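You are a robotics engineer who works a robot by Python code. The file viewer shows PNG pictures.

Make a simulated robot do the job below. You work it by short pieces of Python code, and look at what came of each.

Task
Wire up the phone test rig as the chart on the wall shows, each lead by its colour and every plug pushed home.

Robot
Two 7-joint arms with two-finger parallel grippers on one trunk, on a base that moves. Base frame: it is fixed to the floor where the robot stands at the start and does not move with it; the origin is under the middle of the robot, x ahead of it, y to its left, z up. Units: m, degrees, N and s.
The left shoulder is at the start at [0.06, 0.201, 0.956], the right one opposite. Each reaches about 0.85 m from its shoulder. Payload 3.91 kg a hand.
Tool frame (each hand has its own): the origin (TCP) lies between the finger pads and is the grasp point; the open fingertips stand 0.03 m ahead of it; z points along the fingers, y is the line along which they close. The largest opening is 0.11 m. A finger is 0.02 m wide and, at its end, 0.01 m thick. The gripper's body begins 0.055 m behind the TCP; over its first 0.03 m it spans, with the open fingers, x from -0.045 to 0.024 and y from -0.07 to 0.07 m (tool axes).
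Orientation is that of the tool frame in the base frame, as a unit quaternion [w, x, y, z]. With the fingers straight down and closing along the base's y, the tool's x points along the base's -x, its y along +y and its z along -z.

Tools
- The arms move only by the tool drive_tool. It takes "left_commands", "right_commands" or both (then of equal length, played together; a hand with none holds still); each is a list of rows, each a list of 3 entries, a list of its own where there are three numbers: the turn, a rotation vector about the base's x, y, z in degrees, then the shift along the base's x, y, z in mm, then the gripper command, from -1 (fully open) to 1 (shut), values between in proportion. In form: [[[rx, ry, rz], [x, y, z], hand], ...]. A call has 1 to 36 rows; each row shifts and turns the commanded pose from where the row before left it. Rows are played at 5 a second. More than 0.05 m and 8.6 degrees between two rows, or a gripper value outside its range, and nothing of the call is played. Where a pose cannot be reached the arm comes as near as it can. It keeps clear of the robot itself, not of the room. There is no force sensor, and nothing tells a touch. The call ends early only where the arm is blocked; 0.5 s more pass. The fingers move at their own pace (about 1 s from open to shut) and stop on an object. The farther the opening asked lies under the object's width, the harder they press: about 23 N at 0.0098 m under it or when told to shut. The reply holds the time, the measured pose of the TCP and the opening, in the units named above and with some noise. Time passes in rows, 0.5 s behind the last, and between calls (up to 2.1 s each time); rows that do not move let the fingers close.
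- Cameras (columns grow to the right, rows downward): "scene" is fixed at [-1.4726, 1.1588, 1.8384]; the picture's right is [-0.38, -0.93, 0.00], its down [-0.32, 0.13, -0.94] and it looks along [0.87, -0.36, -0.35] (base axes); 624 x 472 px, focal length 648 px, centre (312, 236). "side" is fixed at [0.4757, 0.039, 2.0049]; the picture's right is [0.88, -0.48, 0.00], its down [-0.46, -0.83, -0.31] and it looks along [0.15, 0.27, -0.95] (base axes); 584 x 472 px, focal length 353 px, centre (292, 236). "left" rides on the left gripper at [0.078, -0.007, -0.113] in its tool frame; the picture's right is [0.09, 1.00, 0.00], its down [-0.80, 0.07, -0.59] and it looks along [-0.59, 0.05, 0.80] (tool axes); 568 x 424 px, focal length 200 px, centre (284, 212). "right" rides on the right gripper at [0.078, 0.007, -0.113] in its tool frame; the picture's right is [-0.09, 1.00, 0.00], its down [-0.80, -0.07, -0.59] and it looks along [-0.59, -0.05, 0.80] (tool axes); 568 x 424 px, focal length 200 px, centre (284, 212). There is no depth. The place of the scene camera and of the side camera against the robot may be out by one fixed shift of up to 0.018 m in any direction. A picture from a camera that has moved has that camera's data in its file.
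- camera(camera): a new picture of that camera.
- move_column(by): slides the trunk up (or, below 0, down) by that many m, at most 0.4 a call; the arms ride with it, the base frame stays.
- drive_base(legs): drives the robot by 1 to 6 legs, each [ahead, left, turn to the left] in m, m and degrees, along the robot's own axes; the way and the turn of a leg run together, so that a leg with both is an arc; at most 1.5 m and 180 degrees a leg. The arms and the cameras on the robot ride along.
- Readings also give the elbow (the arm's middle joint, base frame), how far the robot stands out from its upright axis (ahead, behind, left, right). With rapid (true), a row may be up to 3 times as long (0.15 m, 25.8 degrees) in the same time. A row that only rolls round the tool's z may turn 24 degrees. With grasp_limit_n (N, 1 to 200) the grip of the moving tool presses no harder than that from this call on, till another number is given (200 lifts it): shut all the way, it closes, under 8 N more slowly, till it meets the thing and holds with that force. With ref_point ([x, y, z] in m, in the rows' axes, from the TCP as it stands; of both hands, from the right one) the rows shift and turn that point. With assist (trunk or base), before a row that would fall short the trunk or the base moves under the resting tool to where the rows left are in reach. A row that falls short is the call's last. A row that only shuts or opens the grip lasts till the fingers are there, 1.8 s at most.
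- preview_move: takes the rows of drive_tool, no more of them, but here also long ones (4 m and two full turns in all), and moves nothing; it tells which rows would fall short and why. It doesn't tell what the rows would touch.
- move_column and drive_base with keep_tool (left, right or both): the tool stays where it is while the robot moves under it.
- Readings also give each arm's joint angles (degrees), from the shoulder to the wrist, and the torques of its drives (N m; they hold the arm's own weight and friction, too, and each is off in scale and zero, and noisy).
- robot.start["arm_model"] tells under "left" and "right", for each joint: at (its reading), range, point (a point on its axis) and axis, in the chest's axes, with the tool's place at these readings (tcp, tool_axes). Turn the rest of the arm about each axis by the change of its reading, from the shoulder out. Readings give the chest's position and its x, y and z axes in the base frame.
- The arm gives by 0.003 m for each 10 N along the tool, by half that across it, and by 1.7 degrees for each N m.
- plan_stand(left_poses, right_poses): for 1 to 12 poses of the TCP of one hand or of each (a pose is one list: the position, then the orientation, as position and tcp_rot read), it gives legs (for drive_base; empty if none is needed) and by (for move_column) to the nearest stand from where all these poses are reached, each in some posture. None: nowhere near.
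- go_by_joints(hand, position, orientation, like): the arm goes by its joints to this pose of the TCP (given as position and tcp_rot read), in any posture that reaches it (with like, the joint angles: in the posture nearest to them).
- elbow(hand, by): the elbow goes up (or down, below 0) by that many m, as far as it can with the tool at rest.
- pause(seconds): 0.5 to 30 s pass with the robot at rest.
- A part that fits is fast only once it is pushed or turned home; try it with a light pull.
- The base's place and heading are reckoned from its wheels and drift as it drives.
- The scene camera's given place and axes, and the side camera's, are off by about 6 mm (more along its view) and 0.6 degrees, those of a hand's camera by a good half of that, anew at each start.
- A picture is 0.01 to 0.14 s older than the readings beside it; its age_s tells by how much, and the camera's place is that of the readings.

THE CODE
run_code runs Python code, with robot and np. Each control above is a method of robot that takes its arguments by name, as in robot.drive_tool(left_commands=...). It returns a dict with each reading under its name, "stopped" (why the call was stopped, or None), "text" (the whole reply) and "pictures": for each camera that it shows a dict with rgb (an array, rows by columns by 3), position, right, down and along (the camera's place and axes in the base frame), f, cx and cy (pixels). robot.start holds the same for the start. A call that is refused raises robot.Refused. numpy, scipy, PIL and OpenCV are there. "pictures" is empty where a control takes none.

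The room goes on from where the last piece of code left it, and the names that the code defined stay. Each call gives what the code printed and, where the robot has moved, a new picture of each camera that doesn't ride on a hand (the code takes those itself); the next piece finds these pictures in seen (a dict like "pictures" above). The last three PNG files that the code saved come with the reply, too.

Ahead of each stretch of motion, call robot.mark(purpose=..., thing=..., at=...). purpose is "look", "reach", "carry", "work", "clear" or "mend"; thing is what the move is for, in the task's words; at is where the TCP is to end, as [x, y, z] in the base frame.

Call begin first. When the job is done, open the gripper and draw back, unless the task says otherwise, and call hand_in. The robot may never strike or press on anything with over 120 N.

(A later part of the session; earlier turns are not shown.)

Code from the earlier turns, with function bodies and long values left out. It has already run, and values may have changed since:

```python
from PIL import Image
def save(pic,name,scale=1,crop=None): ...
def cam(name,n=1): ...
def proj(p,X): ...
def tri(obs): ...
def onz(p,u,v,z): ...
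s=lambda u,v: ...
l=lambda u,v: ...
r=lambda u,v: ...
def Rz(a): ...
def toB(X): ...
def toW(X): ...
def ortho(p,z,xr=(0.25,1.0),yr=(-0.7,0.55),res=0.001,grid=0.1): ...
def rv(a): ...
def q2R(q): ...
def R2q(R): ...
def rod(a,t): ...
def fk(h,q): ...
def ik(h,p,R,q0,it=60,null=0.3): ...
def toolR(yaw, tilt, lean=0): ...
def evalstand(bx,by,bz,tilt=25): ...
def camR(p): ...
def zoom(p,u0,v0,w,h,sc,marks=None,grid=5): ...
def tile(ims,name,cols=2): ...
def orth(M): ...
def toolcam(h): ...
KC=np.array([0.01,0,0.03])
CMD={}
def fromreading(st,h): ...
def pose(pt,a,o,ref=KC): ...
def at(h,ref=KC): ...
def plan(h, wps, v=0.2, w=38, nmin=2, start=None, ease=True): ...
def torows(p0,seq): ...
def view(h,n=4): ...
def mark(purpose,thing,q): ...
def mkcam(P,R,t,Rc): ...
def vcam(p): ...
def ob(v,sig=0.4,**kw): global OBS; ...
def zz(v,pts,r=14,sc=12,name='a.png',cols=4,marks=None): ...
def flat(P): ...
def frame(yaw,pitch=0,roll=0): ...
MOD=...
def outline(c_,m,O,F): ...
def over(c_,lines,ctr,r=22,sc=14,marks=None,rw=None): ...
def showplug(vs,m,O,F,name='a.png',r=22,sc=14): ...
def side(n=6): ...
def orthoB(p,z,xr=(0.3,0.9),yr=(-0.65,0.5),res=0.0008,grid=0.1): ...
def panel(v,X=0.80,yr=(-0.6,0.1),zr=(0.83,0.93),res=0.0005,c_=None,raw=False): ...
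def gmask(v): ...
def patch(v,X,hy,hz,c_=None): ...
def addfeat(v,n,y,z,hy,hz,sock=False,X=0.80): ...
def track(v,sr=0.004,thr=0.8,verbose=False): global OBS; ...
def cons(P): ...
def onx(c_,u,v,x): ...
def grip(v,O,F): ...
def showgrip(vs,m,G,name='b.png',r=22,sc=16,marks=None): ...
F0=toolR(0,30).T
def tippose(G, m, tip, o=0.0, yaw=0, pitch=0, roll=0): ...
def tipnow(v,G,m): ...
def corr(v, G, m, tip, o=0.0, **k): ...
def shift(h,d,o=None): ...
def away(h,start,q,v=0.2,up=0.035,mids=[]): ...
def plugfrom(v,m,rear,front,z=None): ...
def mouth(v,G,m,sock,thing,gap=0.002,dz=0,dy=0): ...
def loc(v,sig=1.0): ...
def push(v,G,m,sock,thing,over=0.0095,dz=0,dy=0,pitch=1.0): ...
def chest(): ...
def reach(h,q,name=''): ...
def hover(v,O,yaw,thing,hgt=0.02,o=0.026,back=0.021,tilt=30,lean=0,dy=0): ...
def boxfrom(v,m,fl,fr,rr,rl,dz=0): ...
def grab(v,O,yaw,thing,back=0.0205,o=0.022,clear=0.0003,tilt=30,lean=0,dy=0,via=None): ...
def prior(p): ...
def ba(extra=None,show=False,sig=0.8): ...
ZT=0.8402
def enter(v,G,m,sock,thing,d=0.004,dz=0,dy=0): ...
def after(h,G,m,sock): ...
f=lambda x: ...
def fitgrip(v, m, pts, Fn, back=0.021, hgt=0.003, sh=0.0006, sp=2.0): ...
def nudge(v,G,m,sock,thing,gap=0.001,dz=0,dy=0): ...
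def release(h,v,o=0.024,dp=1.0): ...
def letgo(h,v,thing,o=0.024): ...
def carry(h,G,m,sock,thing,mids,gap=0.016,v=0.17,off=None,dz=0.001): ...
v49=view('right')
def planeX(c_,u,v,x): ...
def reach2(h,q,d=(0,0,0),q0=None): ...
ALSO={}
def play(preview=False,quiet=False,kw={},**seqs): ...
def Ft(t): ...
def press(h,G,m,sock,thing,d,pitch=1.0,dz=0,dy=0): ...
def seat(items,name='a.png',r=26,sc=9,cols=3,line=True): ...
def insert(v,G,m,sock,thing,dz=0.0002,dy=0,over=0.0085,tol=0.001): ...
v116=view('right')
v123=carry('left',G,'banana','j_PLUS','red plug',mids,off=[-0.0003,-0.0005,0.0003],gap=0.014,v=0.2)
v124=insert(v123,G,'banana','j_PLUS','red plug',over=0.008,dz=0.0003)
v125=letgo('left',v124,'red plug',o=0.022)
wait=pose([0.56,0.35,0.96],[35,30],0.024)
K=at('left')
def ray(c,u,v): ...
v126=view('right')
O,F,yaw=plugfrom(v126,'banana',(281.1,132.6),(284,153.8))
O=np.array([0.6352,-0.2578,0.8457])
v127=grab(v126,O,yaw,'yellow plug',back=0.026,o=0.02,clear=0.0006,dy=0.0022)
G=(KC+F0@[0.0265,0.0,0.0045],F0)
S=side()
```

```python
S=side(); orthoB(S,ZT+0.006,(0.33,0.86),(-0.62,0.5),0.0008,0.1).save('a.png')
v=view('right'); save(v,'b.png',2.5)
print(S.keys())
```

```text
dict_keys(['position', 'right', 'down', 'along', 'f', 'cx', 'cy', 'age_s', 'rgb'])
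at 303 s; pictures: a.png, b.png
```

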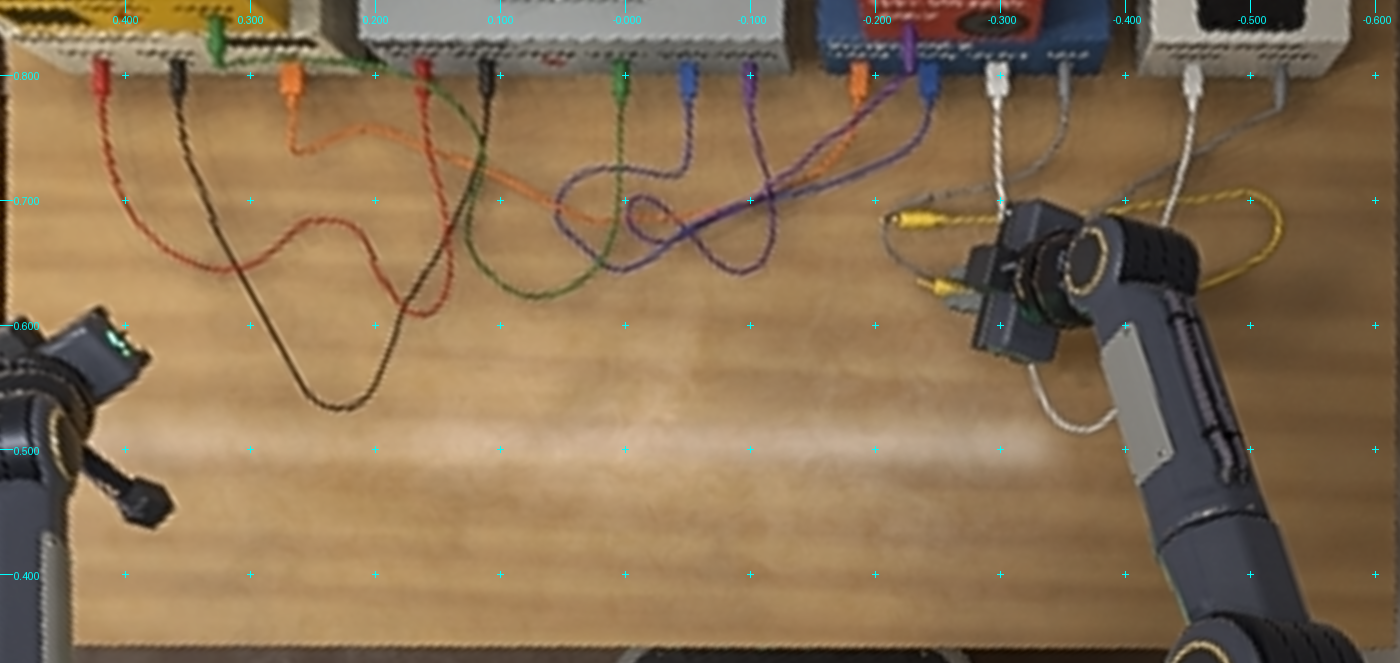

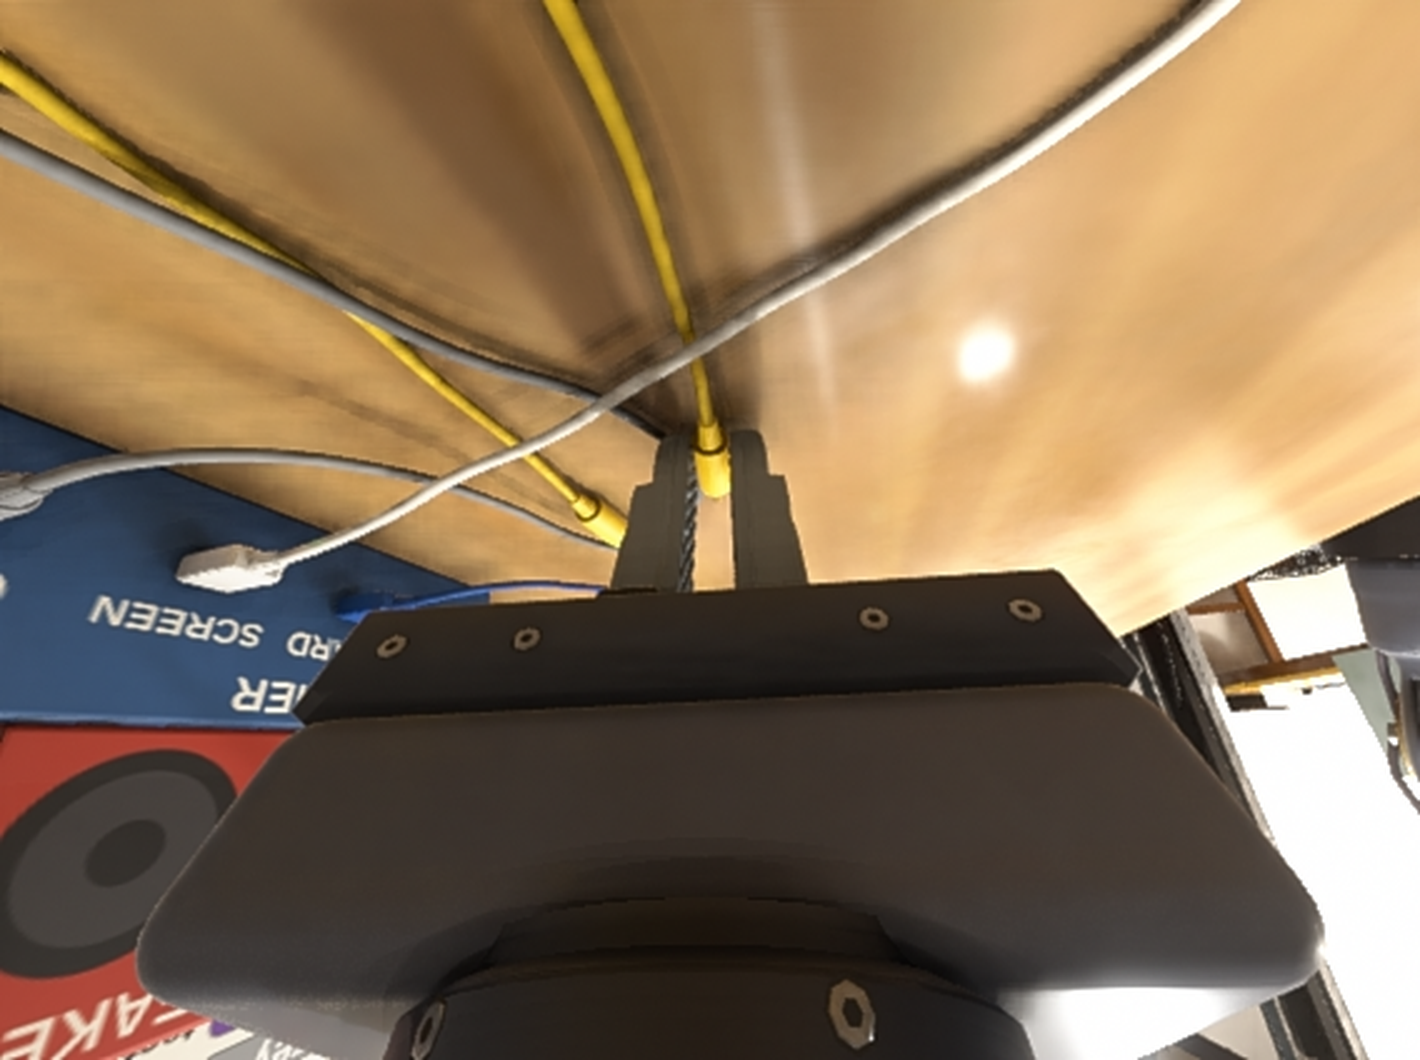

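```python
qset=pose([0.535,0.045,ZT+0.003],[36,30],0.0)
reach('right',qset)
mark('carry','yellow lead',qset)
seq=plan('right',[pose([0.621,-0.272,0.853],[77,30],0.0),pose([0.596,-0.222,0.862],[78,30],0.0)],v=0.09)
play(right=seq)
v=view('right'); save(v,'b.png',2.5)
S=side(); orthoB(S,ZT+0.006,(0.33,0.86),(-0.62,0.5),0.0008,0.1).save('a.png')
```

```text
right err 0.000 margin 48 [-61.  43. -22. 104. -10.  19.  16.] elbow [ 0.27 -0.18  1.26]
right n 5 t 304.2 K [ 0.596 -0.222  0.862] err mm [-1.5  0.1 -1.9] deg [-0.02 -0.17 -0.2 ] open 0.0106 q [14.6, 28.1, 18.2, 98.3, 1.0, 48.3, -78.3] tq [-3.32, -18.01, 4.43, -5.28, 0.44, -0.18, -0.08]
at 304 s; pictures: scene, side, b.png, a.png
```

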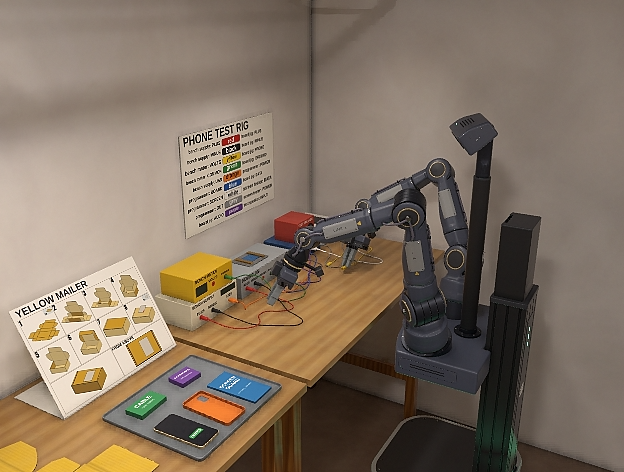

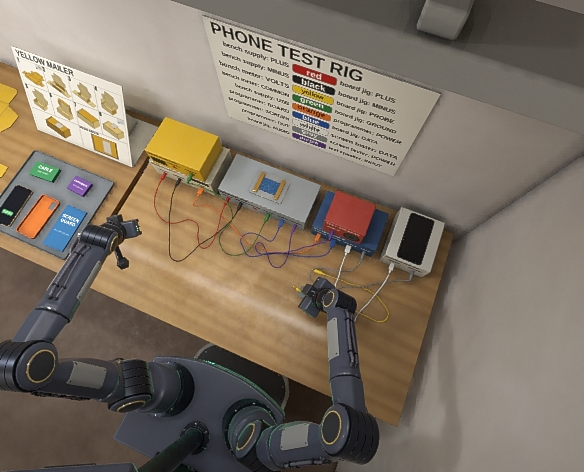

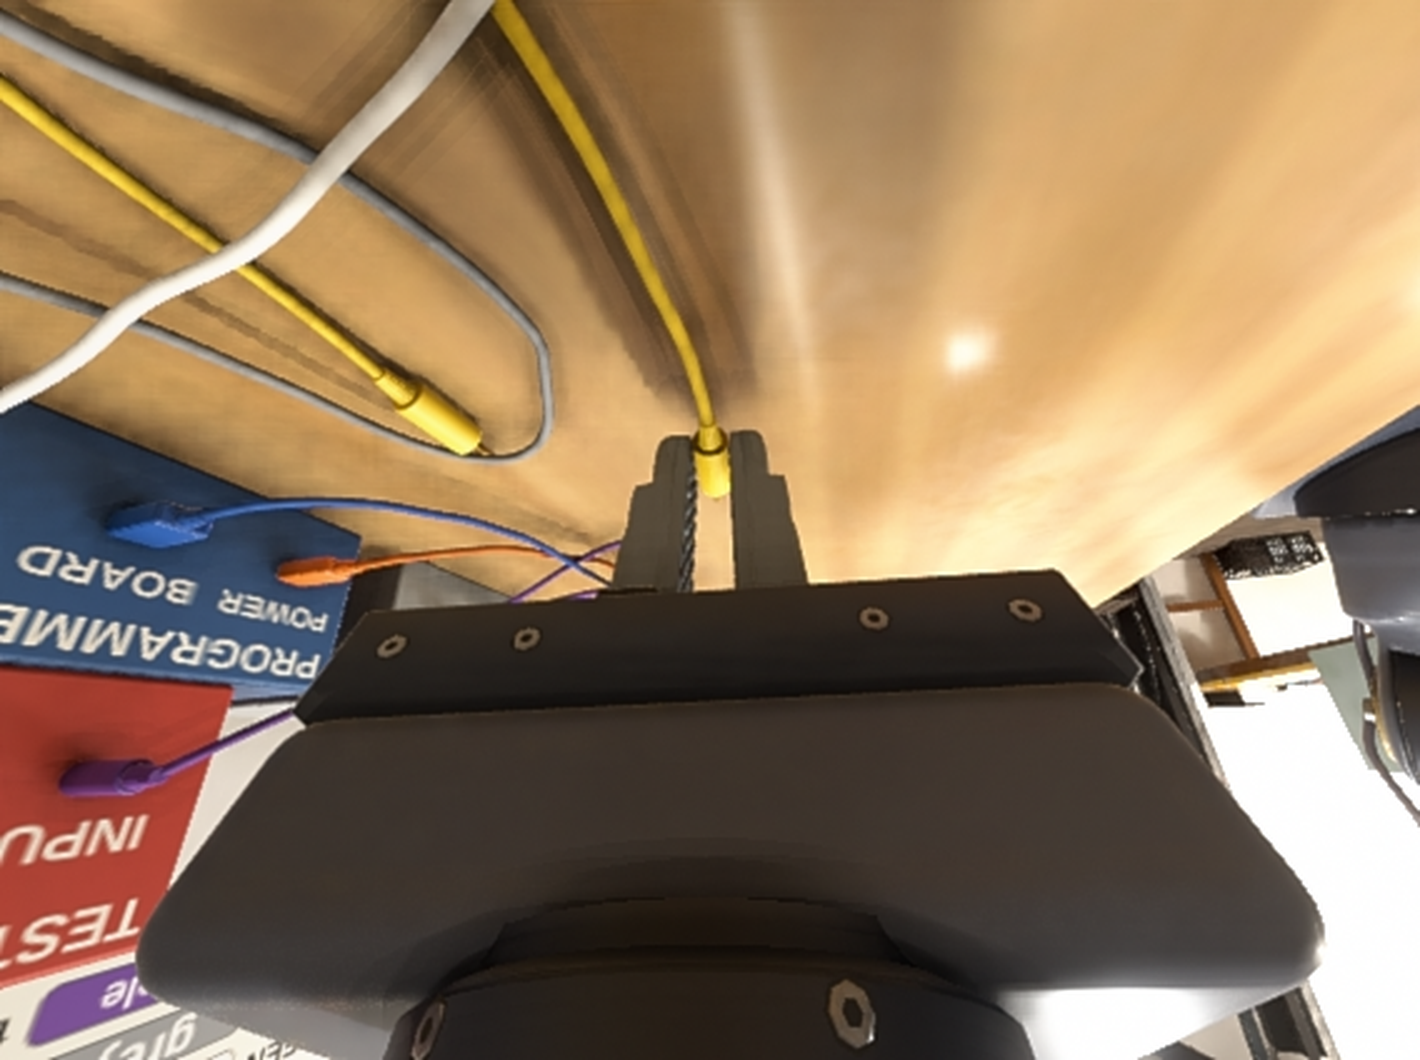

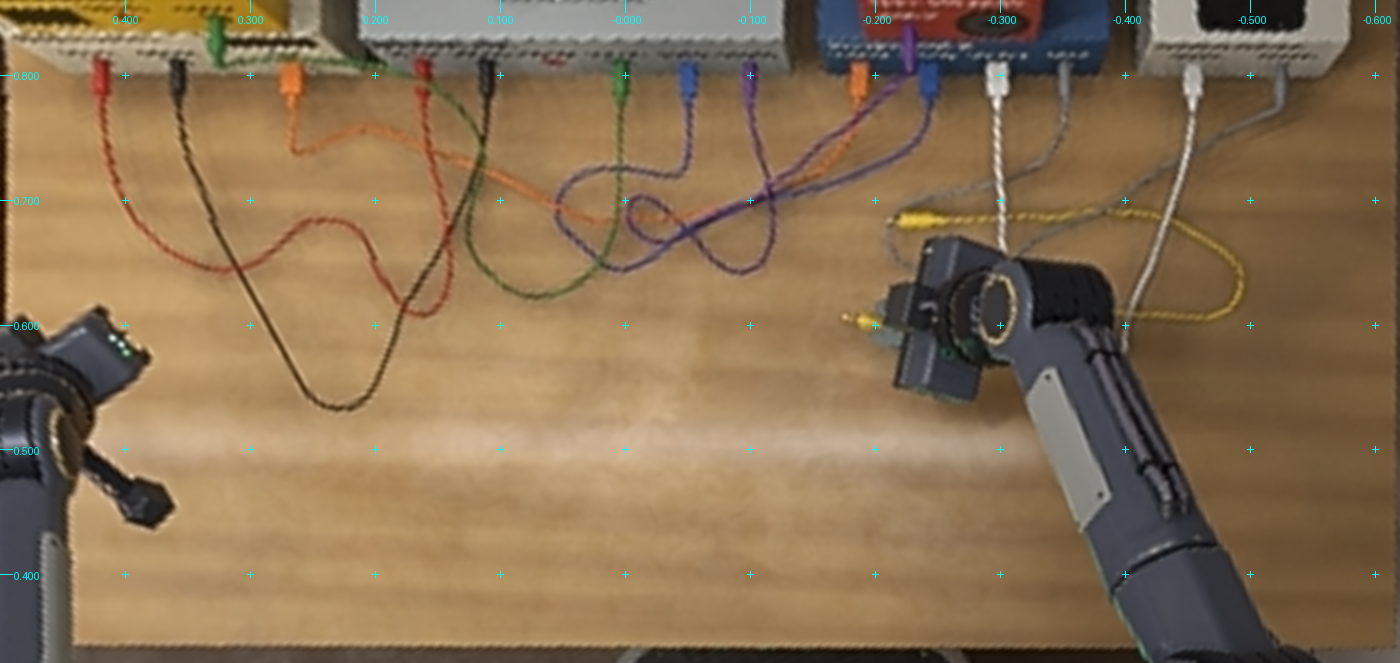

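```python
mark('carry','yellow lead',qset)
seq=plan('right',[pose([0.545,-0.12,0.866],[70,30],0.0),pose([0.515,-0.02,0.866],[52,30],0.0),pose([0.528,0.036,0.856],[38,30],0.0),dict(qset,v=0.05)],v=0.17)
print(robot.preview_move(right_commands=torows(CMD['right'],seq))['text'])
play(right=seq)
v=view('right'); save(v,'b.png',2.5)
S=side(); orthoB(S,ZT+0.006,(0.33,0.86),(-0.62,0.5),0.0008,0.1).save('a.png')
```

```text
every row is in reach
right n 12 t 307.0 K [0.535  0.045  0.8432] err mm [-2.6 -0.5 -0.7] deg [-0.19  0.01  0.08] open 0.0107 q [-59.8, 42.6, -20.3, 105.0, -13.9, 18.8, 19.0] tq [-2.14, -16.94, 0.41, -5.64, -0.05, -0.49, -0.11]
at 307 s; pictures: scene, side, b.png, a.png
```

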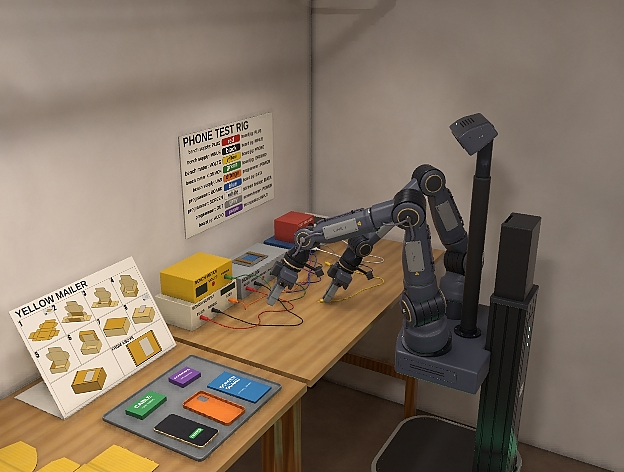

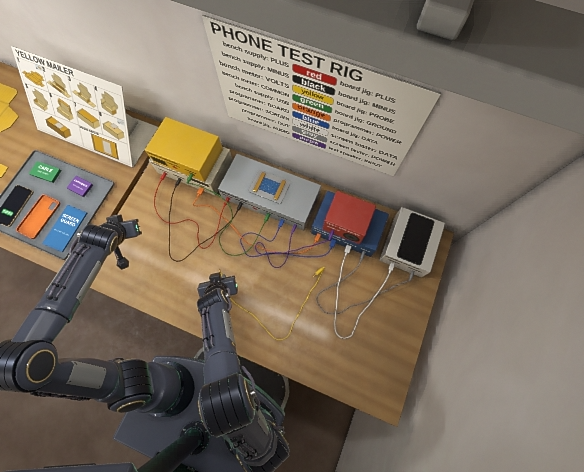

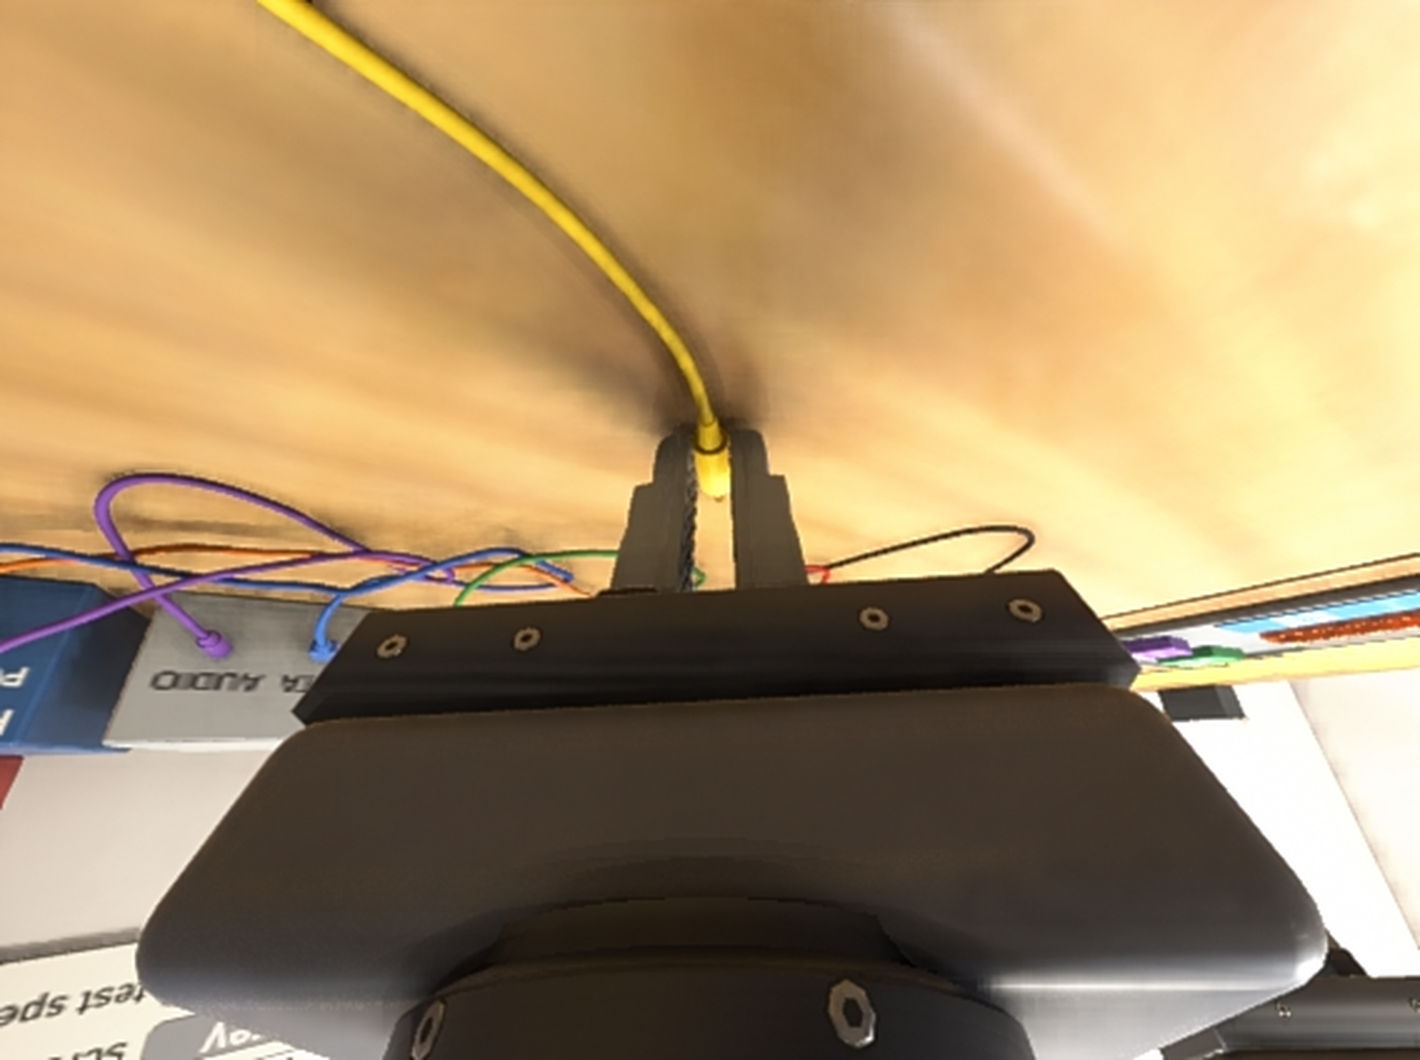

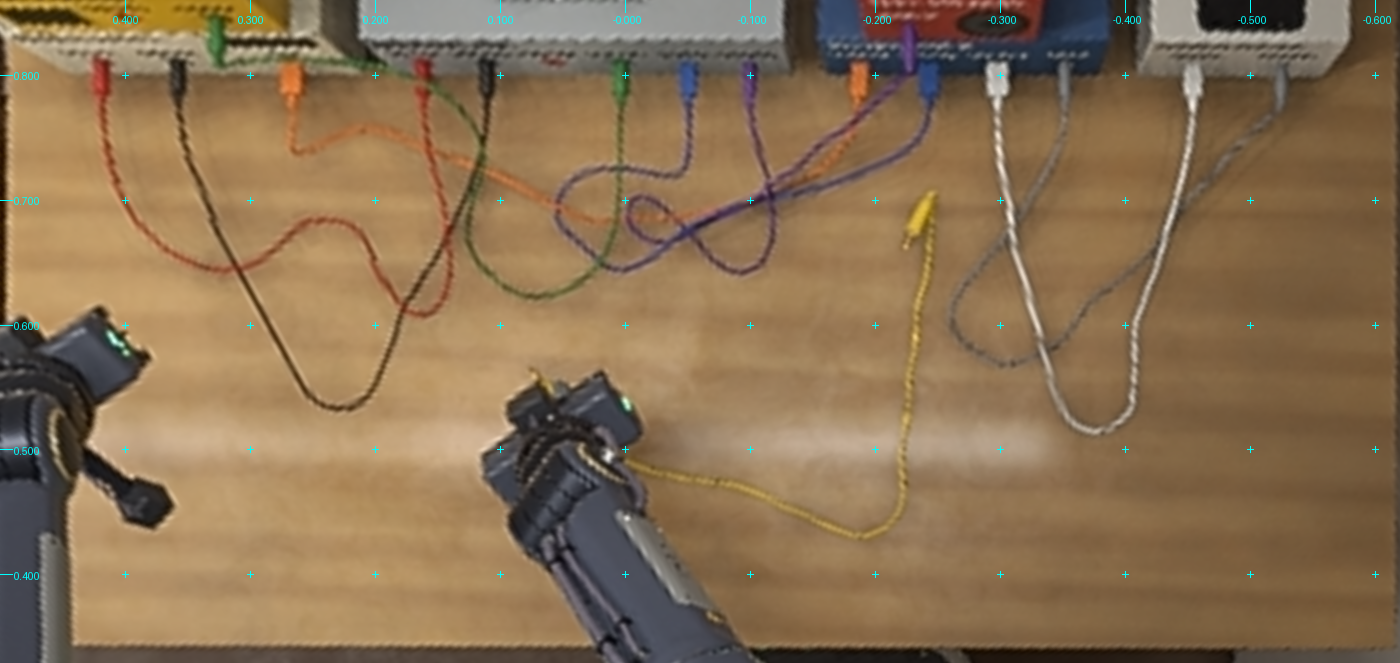

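```python
S=side(8); orthoB(S,ZT+0.006,(0.38,0.86),(-0.62,0.1),0.0005,0.1).save('a.png')
vl=view('left'); save(vl,'b.png',2.5)
```

```text
at 307 s; pictures: a.png, b.png
```

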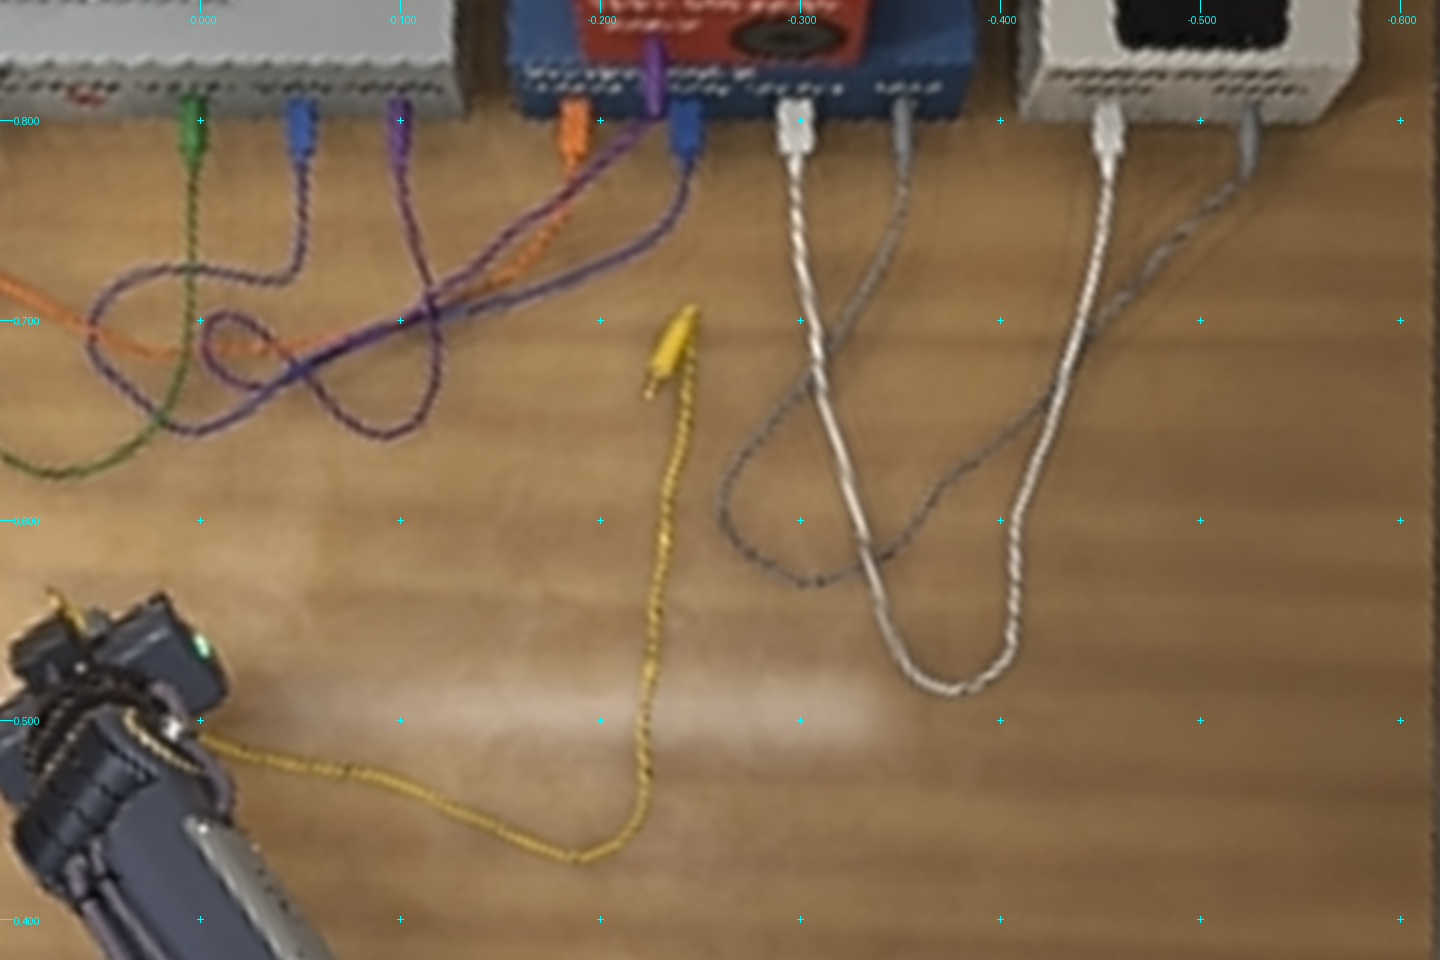

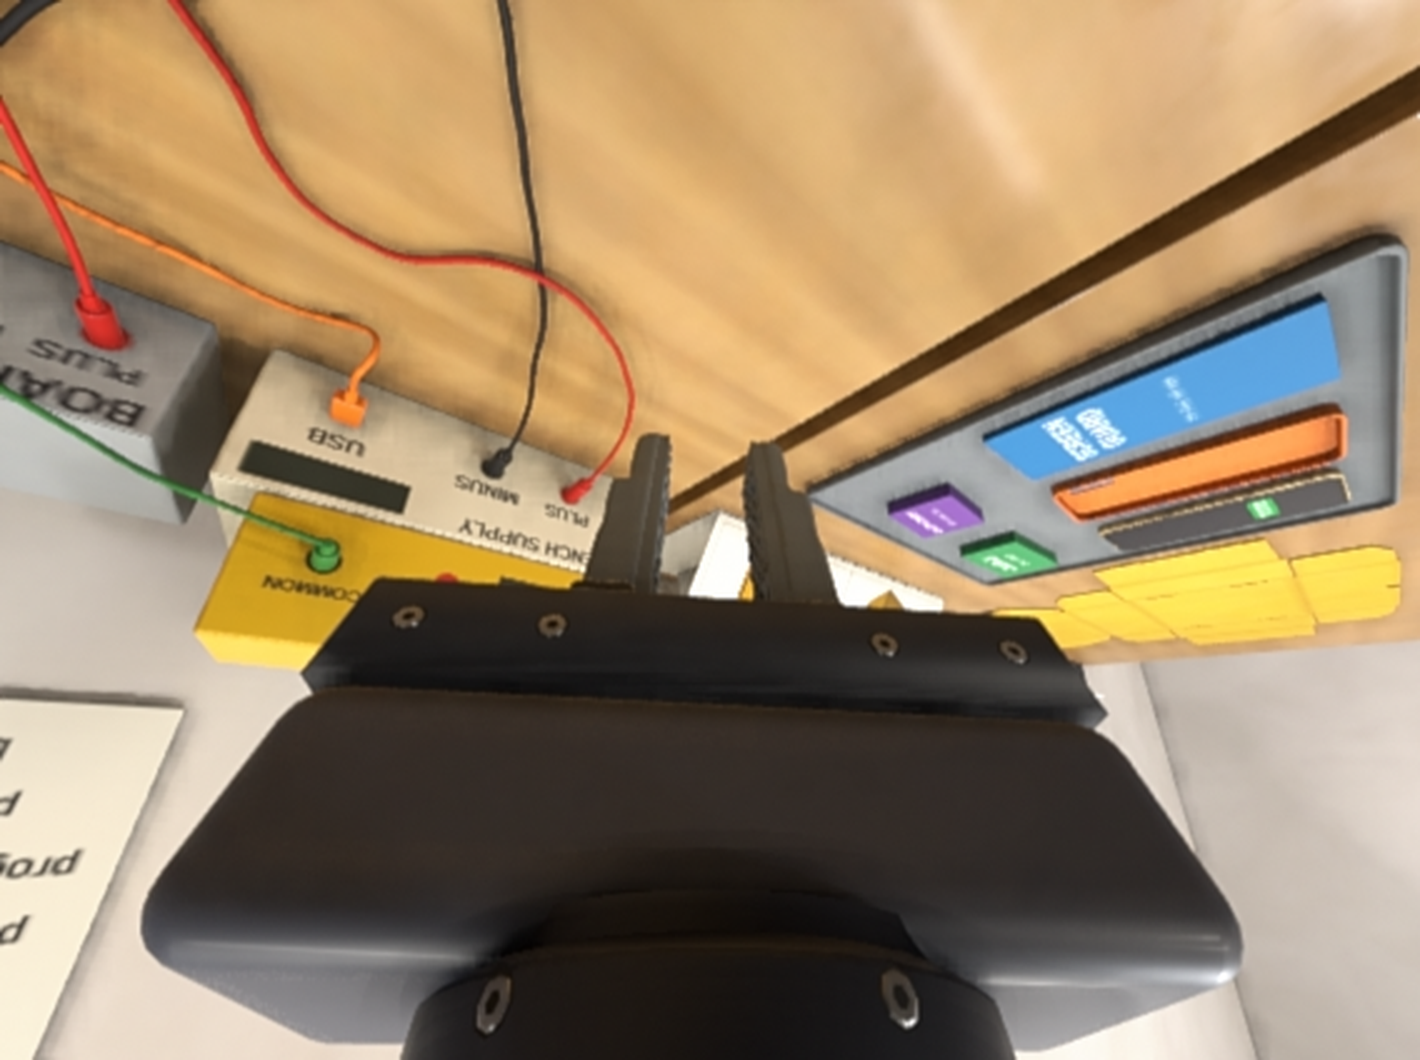

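```python
sc=cam('scene',8)
im=Image.fromarray(np.clip(sc['rgb'],0,255).astype('uint8')).crop((290,220,410,320)).resize((1200,1000),Image.BICUBIC); im.save('a.png')
S=side(8)
im=Image.fromarray(np.clip(S['rgb'],0,255).astype('uint8')).crop((230,230,400,360)).resize((1360,1040),Image.BICUBIC); im.save('b.png')
```

```text
at 307 s; pictures: a.png, b.png
```

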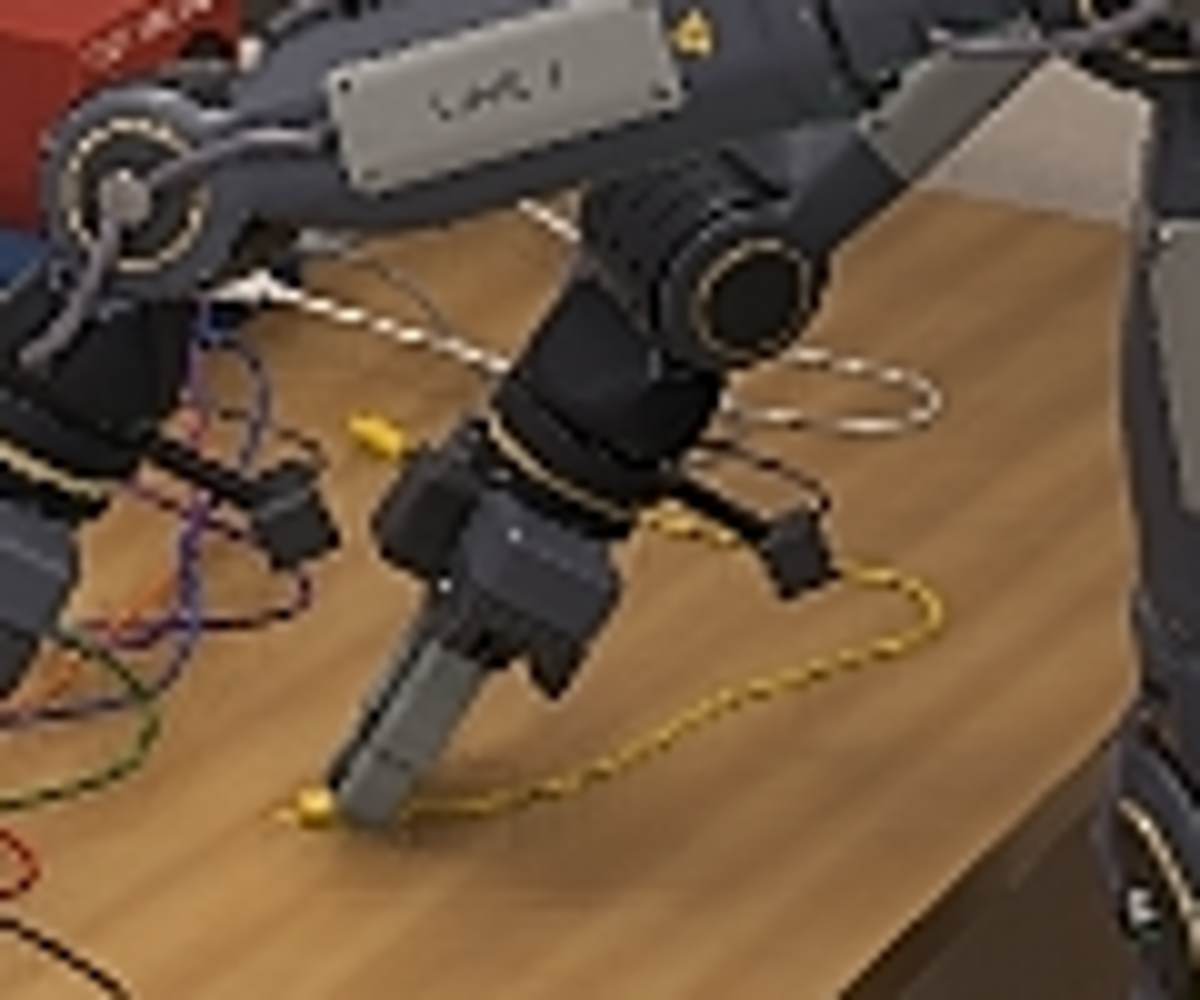

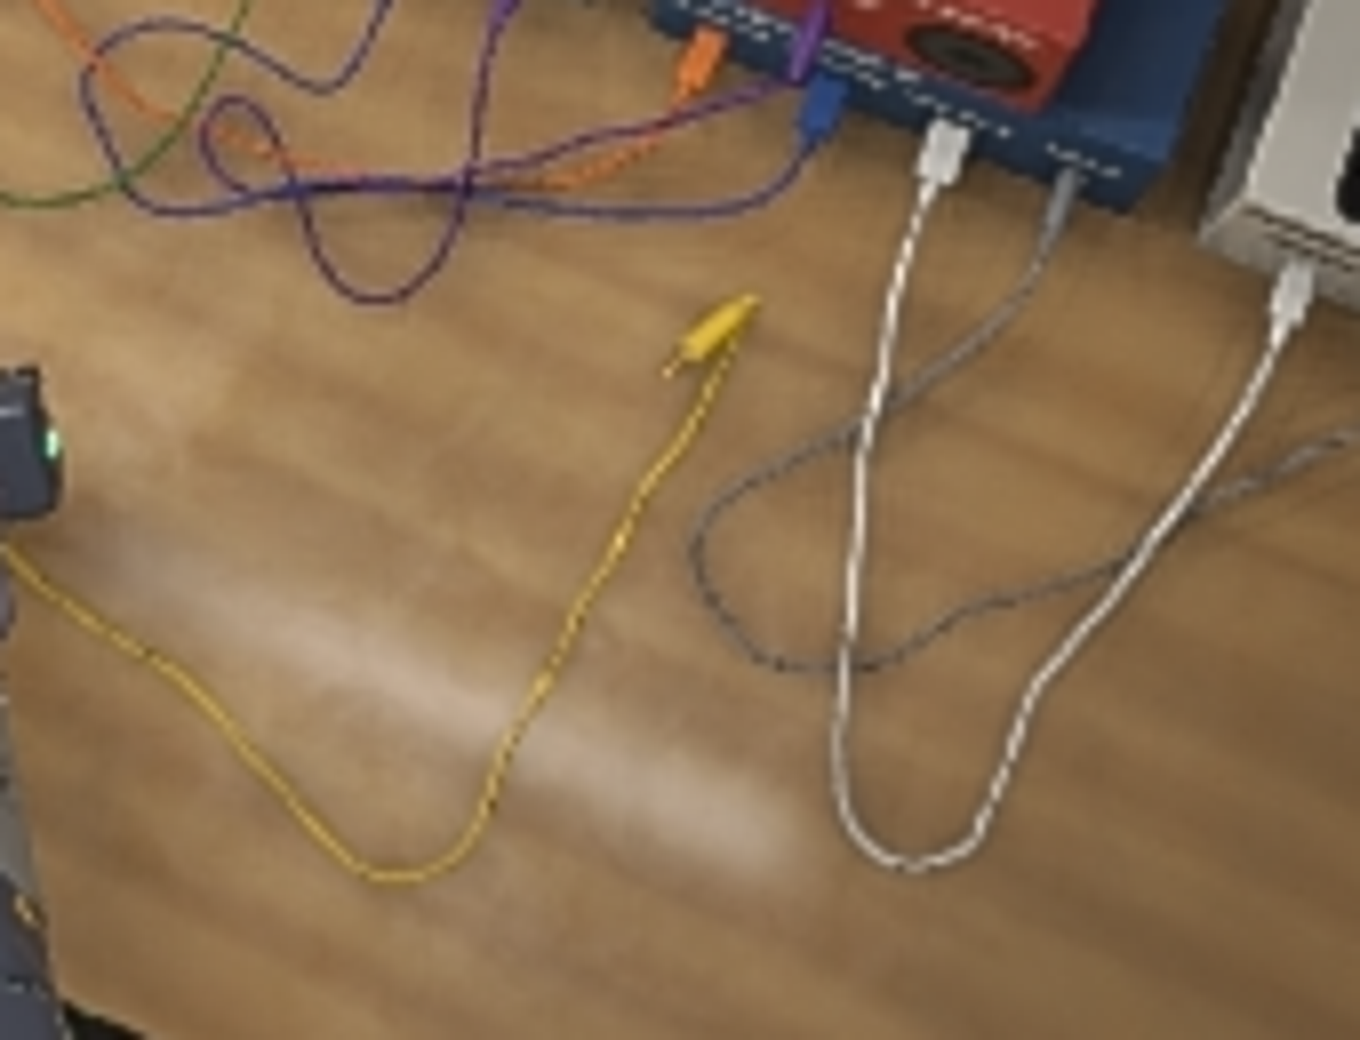

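```python
K=at('right'); q=pose(K+[-0.006,-0.004,0.032],[36,30],0.026)
mark('clear','yellow lead',q)
s0=dict(CMD['right'],o=0.026)
seq=[s0]+plan('right',[q],v=0.09,start=s0)
play(right=seq)
v=view('right'); track(v); loc(v); save(v,'b.png',2.5); zoom(v,245,115,80,80,12)
S=side(); orthoB(S,ZT+0.006,(0.33,0.86),(-0.62,0.5),0.0008,0.1).save('c.png')
```

```text
right n 4 t 308.4 K [0.529  0.041  0.8752] err mm [-0.9  0.5 -1.2] deg [-0.19  0.01  0.08] open 0.0257 q [-61.0, 38.3, -20.2, 104.2, -14.0, 24.0, 18.5] tq [-2.63, -15.4, 0.39, -5.97, -0.04, -0.53, -0.09]
at 308 s; pictures: scene, side, b.png, c.png
```

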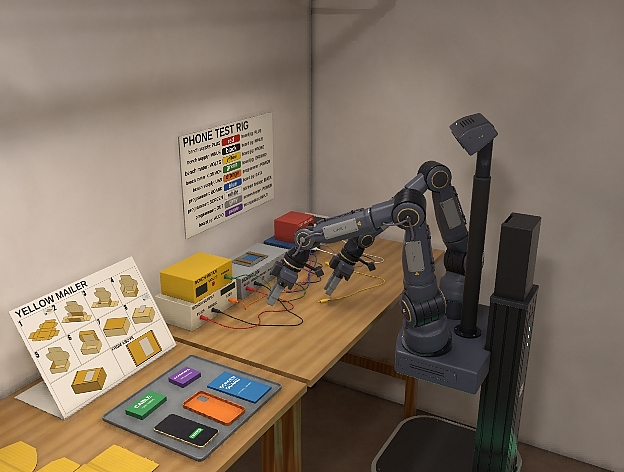

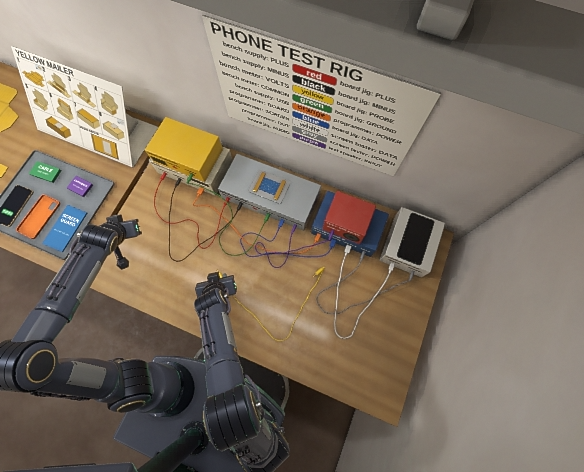

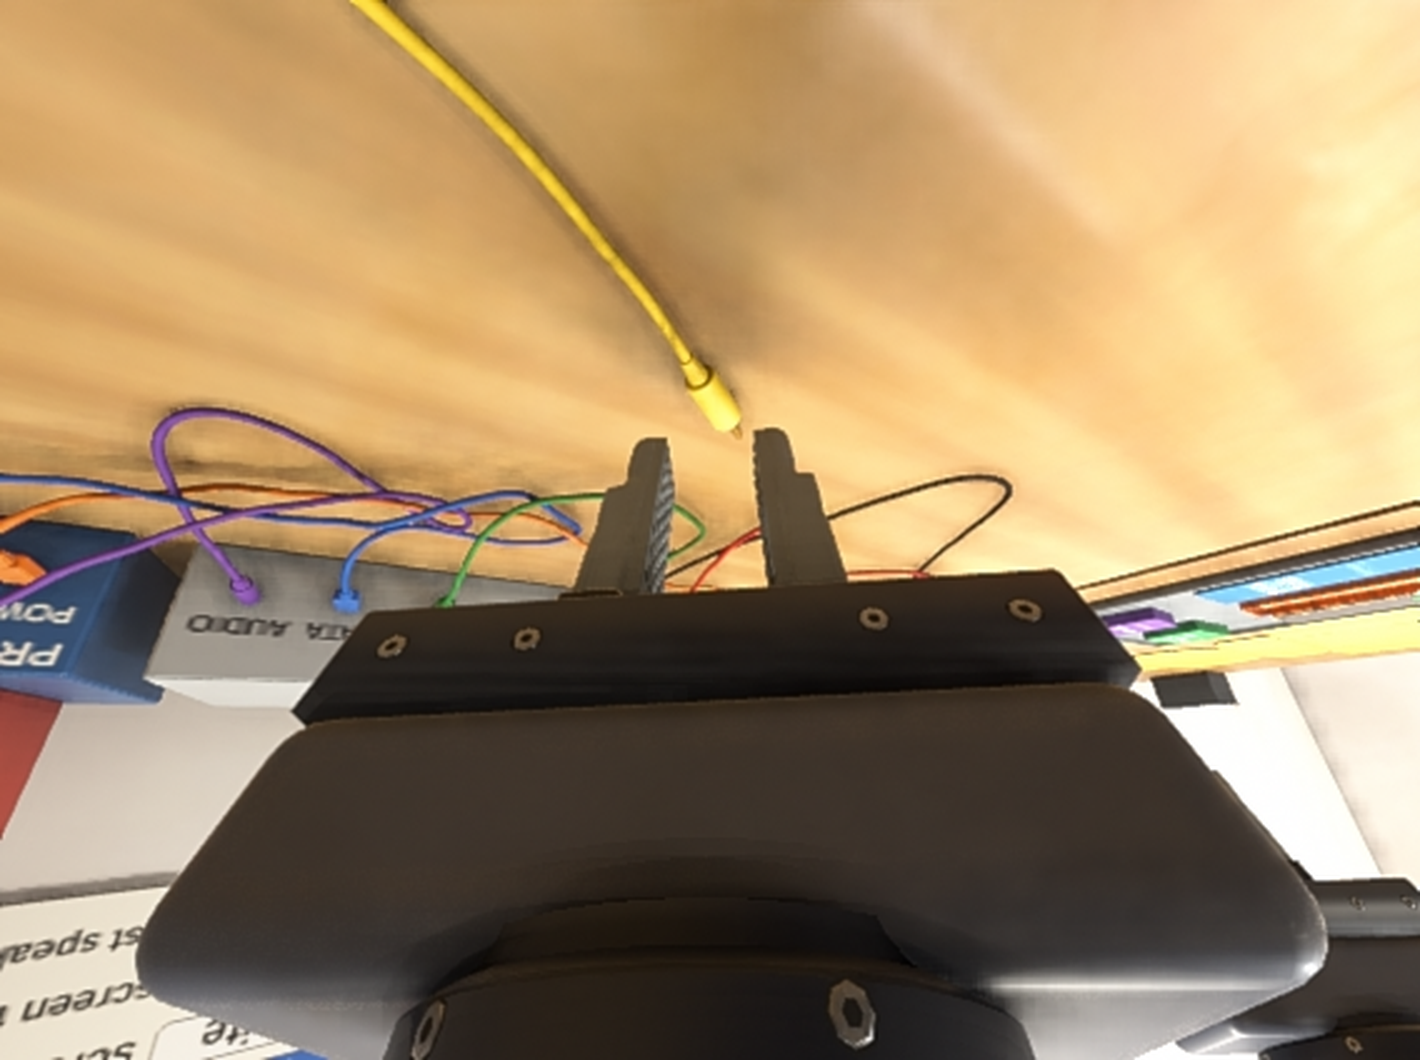

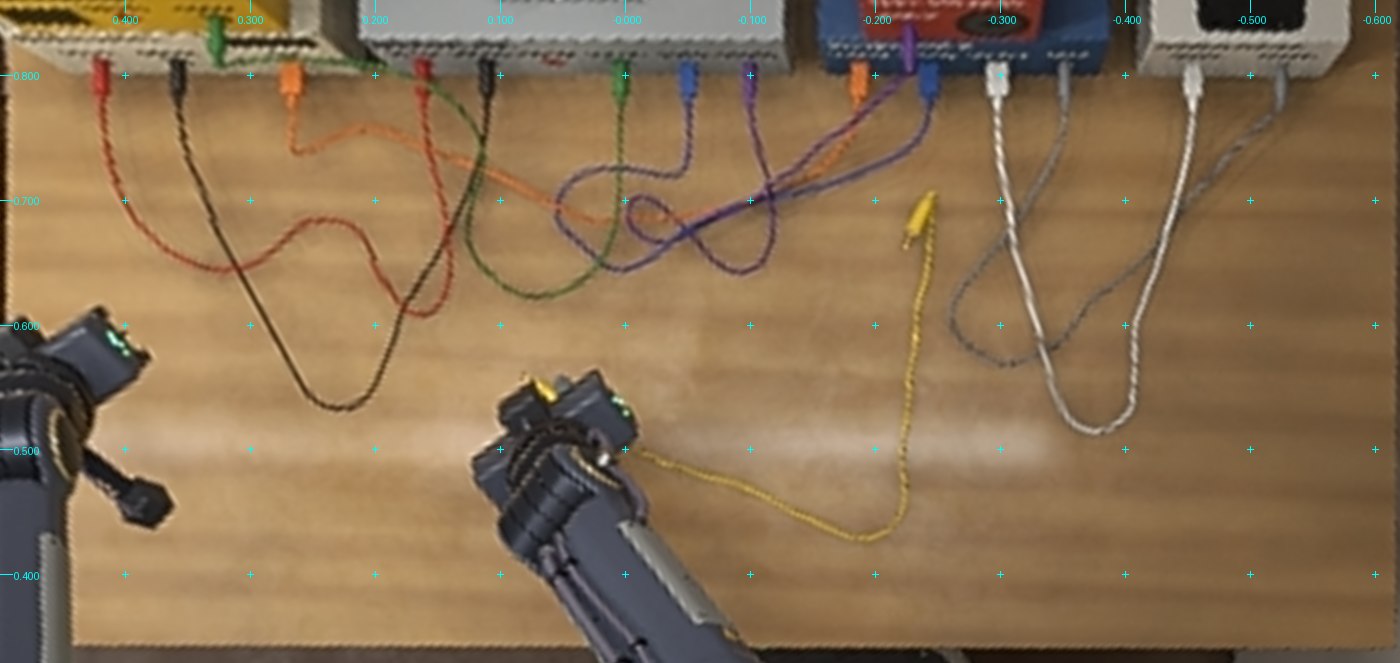

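```python
zoom(v,255,125,60,60,12).save('a.png')
print(MOD['banana'])
```

```text
{'kind': 'cyl', 'parts': [(-0.025, 0, 0.0055, 0.0055), (0, 0.014, 0.002, 0.0015), (-0.035, -0.025, 0.0024, 0.0034)], 'L': 0.025, 'tip': 0.014, 'r': 0.0055}
at 308 s; pictures: a.png
```

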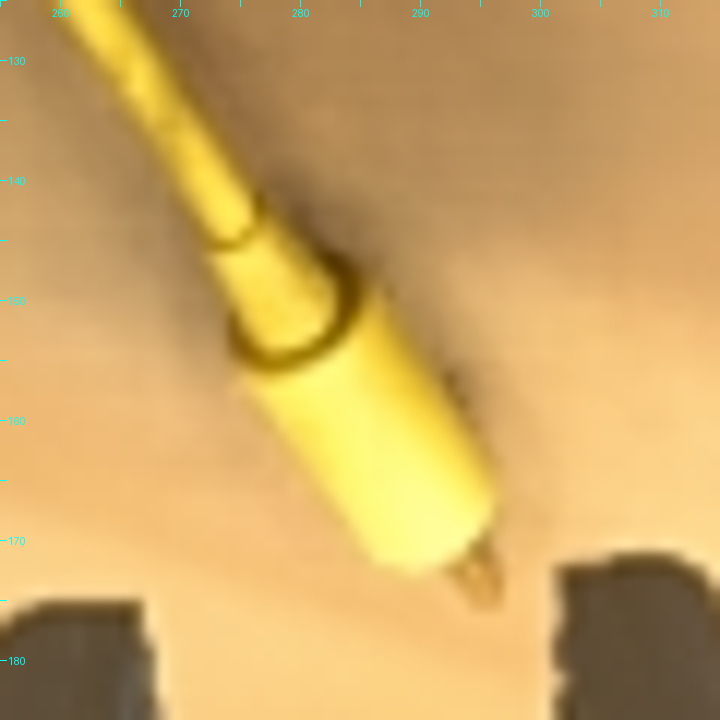

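```python
O,F,yaw=plugfrom(v,'banana',(279.7,151),(290.7,168))
Kh=O-0.021*F[:,0]; Kh[2]=ZT+0.028
ql=pose(Kh,[yaw,30],0.024); reach('left',ql)
qr=pose([0.62,-0.40,0.93],[0,30],0.04); reach('right',qr)
sr=plan('right',[pose([0.52,-0.02,0.91],[32,30],0.03),pose([0.55,-0.24,0.935],[15,30],0.036),qr],v=0.25)
sl=[dict(CMD['left'])]*3+plan('left',[pose([0.535,0.17,0.925],[(35+yaw)/2+5,30],0.024),pose(Kh+[0,0.012,0.015],[yaw,30],0.024),dict(ql,v=0.1)],v=0.2)
n=max(len(sr),len(sl)); sr+= [sr[-1]]*(n-len(sr)); sl+=[sl[-1]]*(n-len(sl))
print(n,[round(float(np.linalg.norm(a['p']-b['p'])),2) for a,b in zip(sr,sl)])
play(left=sl,right=sr,preview=True)
```

```text
len 0.0268 yaw 54.0 O [0.5508 0.0623 0.8457]
         left err 0.000 margin 42 [-71.  41. -52. 110. -23.  47.  93.] elbow [0.23 0.01 1.27]
         right err 0.000 margin 50 [-22.  13. -36. 102.  -7.  34. -11.] elbow [ 0.23 -0.37  1.27]
13 [0.34, 0.38, 0.42, 0.44, 0.45, 0.46, 0.47, 0.47, 0.48, 0.48, 0.47, 0.45, 0.45]
13 every row is in reach
at 308 s; pictures: scene, side
```

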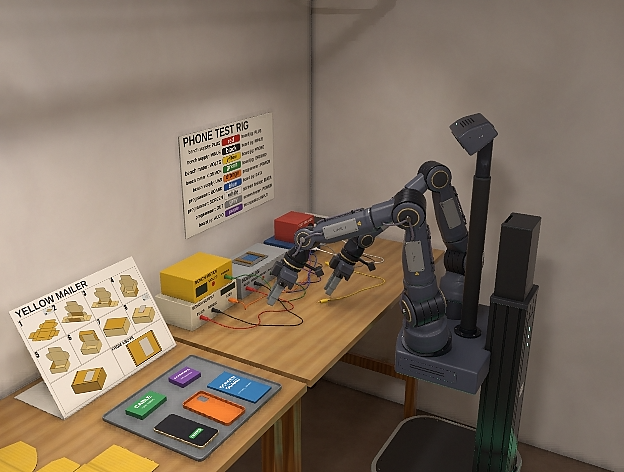

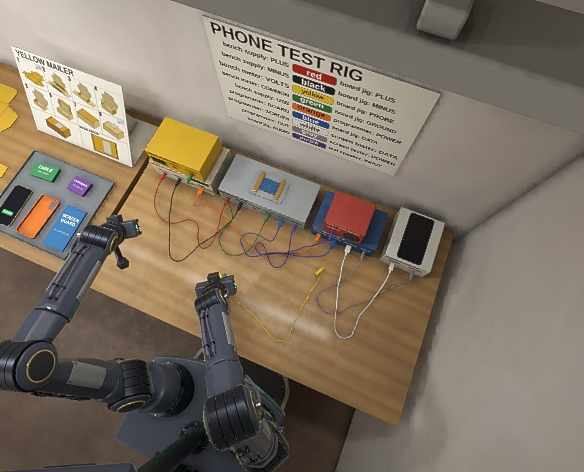

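```python
mark('reach','yellow lead',ql)
play(left=sl,right=sr)
v=view('left'); track(v); loc(v); zoom(v,255,125,60,60,12).save('a.png')
vr=view('right',8); print(track(vr)); loc(vr); save(vr,'b.png',2.5)
seat([(vr,'p_SCREEN','usba'),(vr,'p_OUT','barrel'),(vr,'t_DATA','usbc'),(vr,'t_POWER','barrel')],'c.png',r=26,sc=11,cols=2)
```

```text
left n 13 t 312.1 K [0.5385 0.0453 0.8682] err mm [ 0.7 -0.1  1.1] deg [ 0.15 -0.06 -0.07] open 0.0234 q [-68.7, 39.2, -48.5, 110.0, -26.4, 47.8, 96.2] tq [-3.26, -8.36, -1.74, -5.79, -0.59, 0.03, 0.05]
right n 13 t 312.1 K [ 0.62 -0.4   0.93] err mm [-0.8 -0.4 -1.4] deg [-0.12 -0.03 -0.1 ] open 0.0395 q [-27.5, 14.1, -42.2, 102.1, -3.8, 33.5, -13.7] tq [-2.66, -8.26, 1.56, -6.45, 0.11, -0.48, -0.06]
14
at 312 s; pictures: scene, side, a.png, b.png, c.png
```

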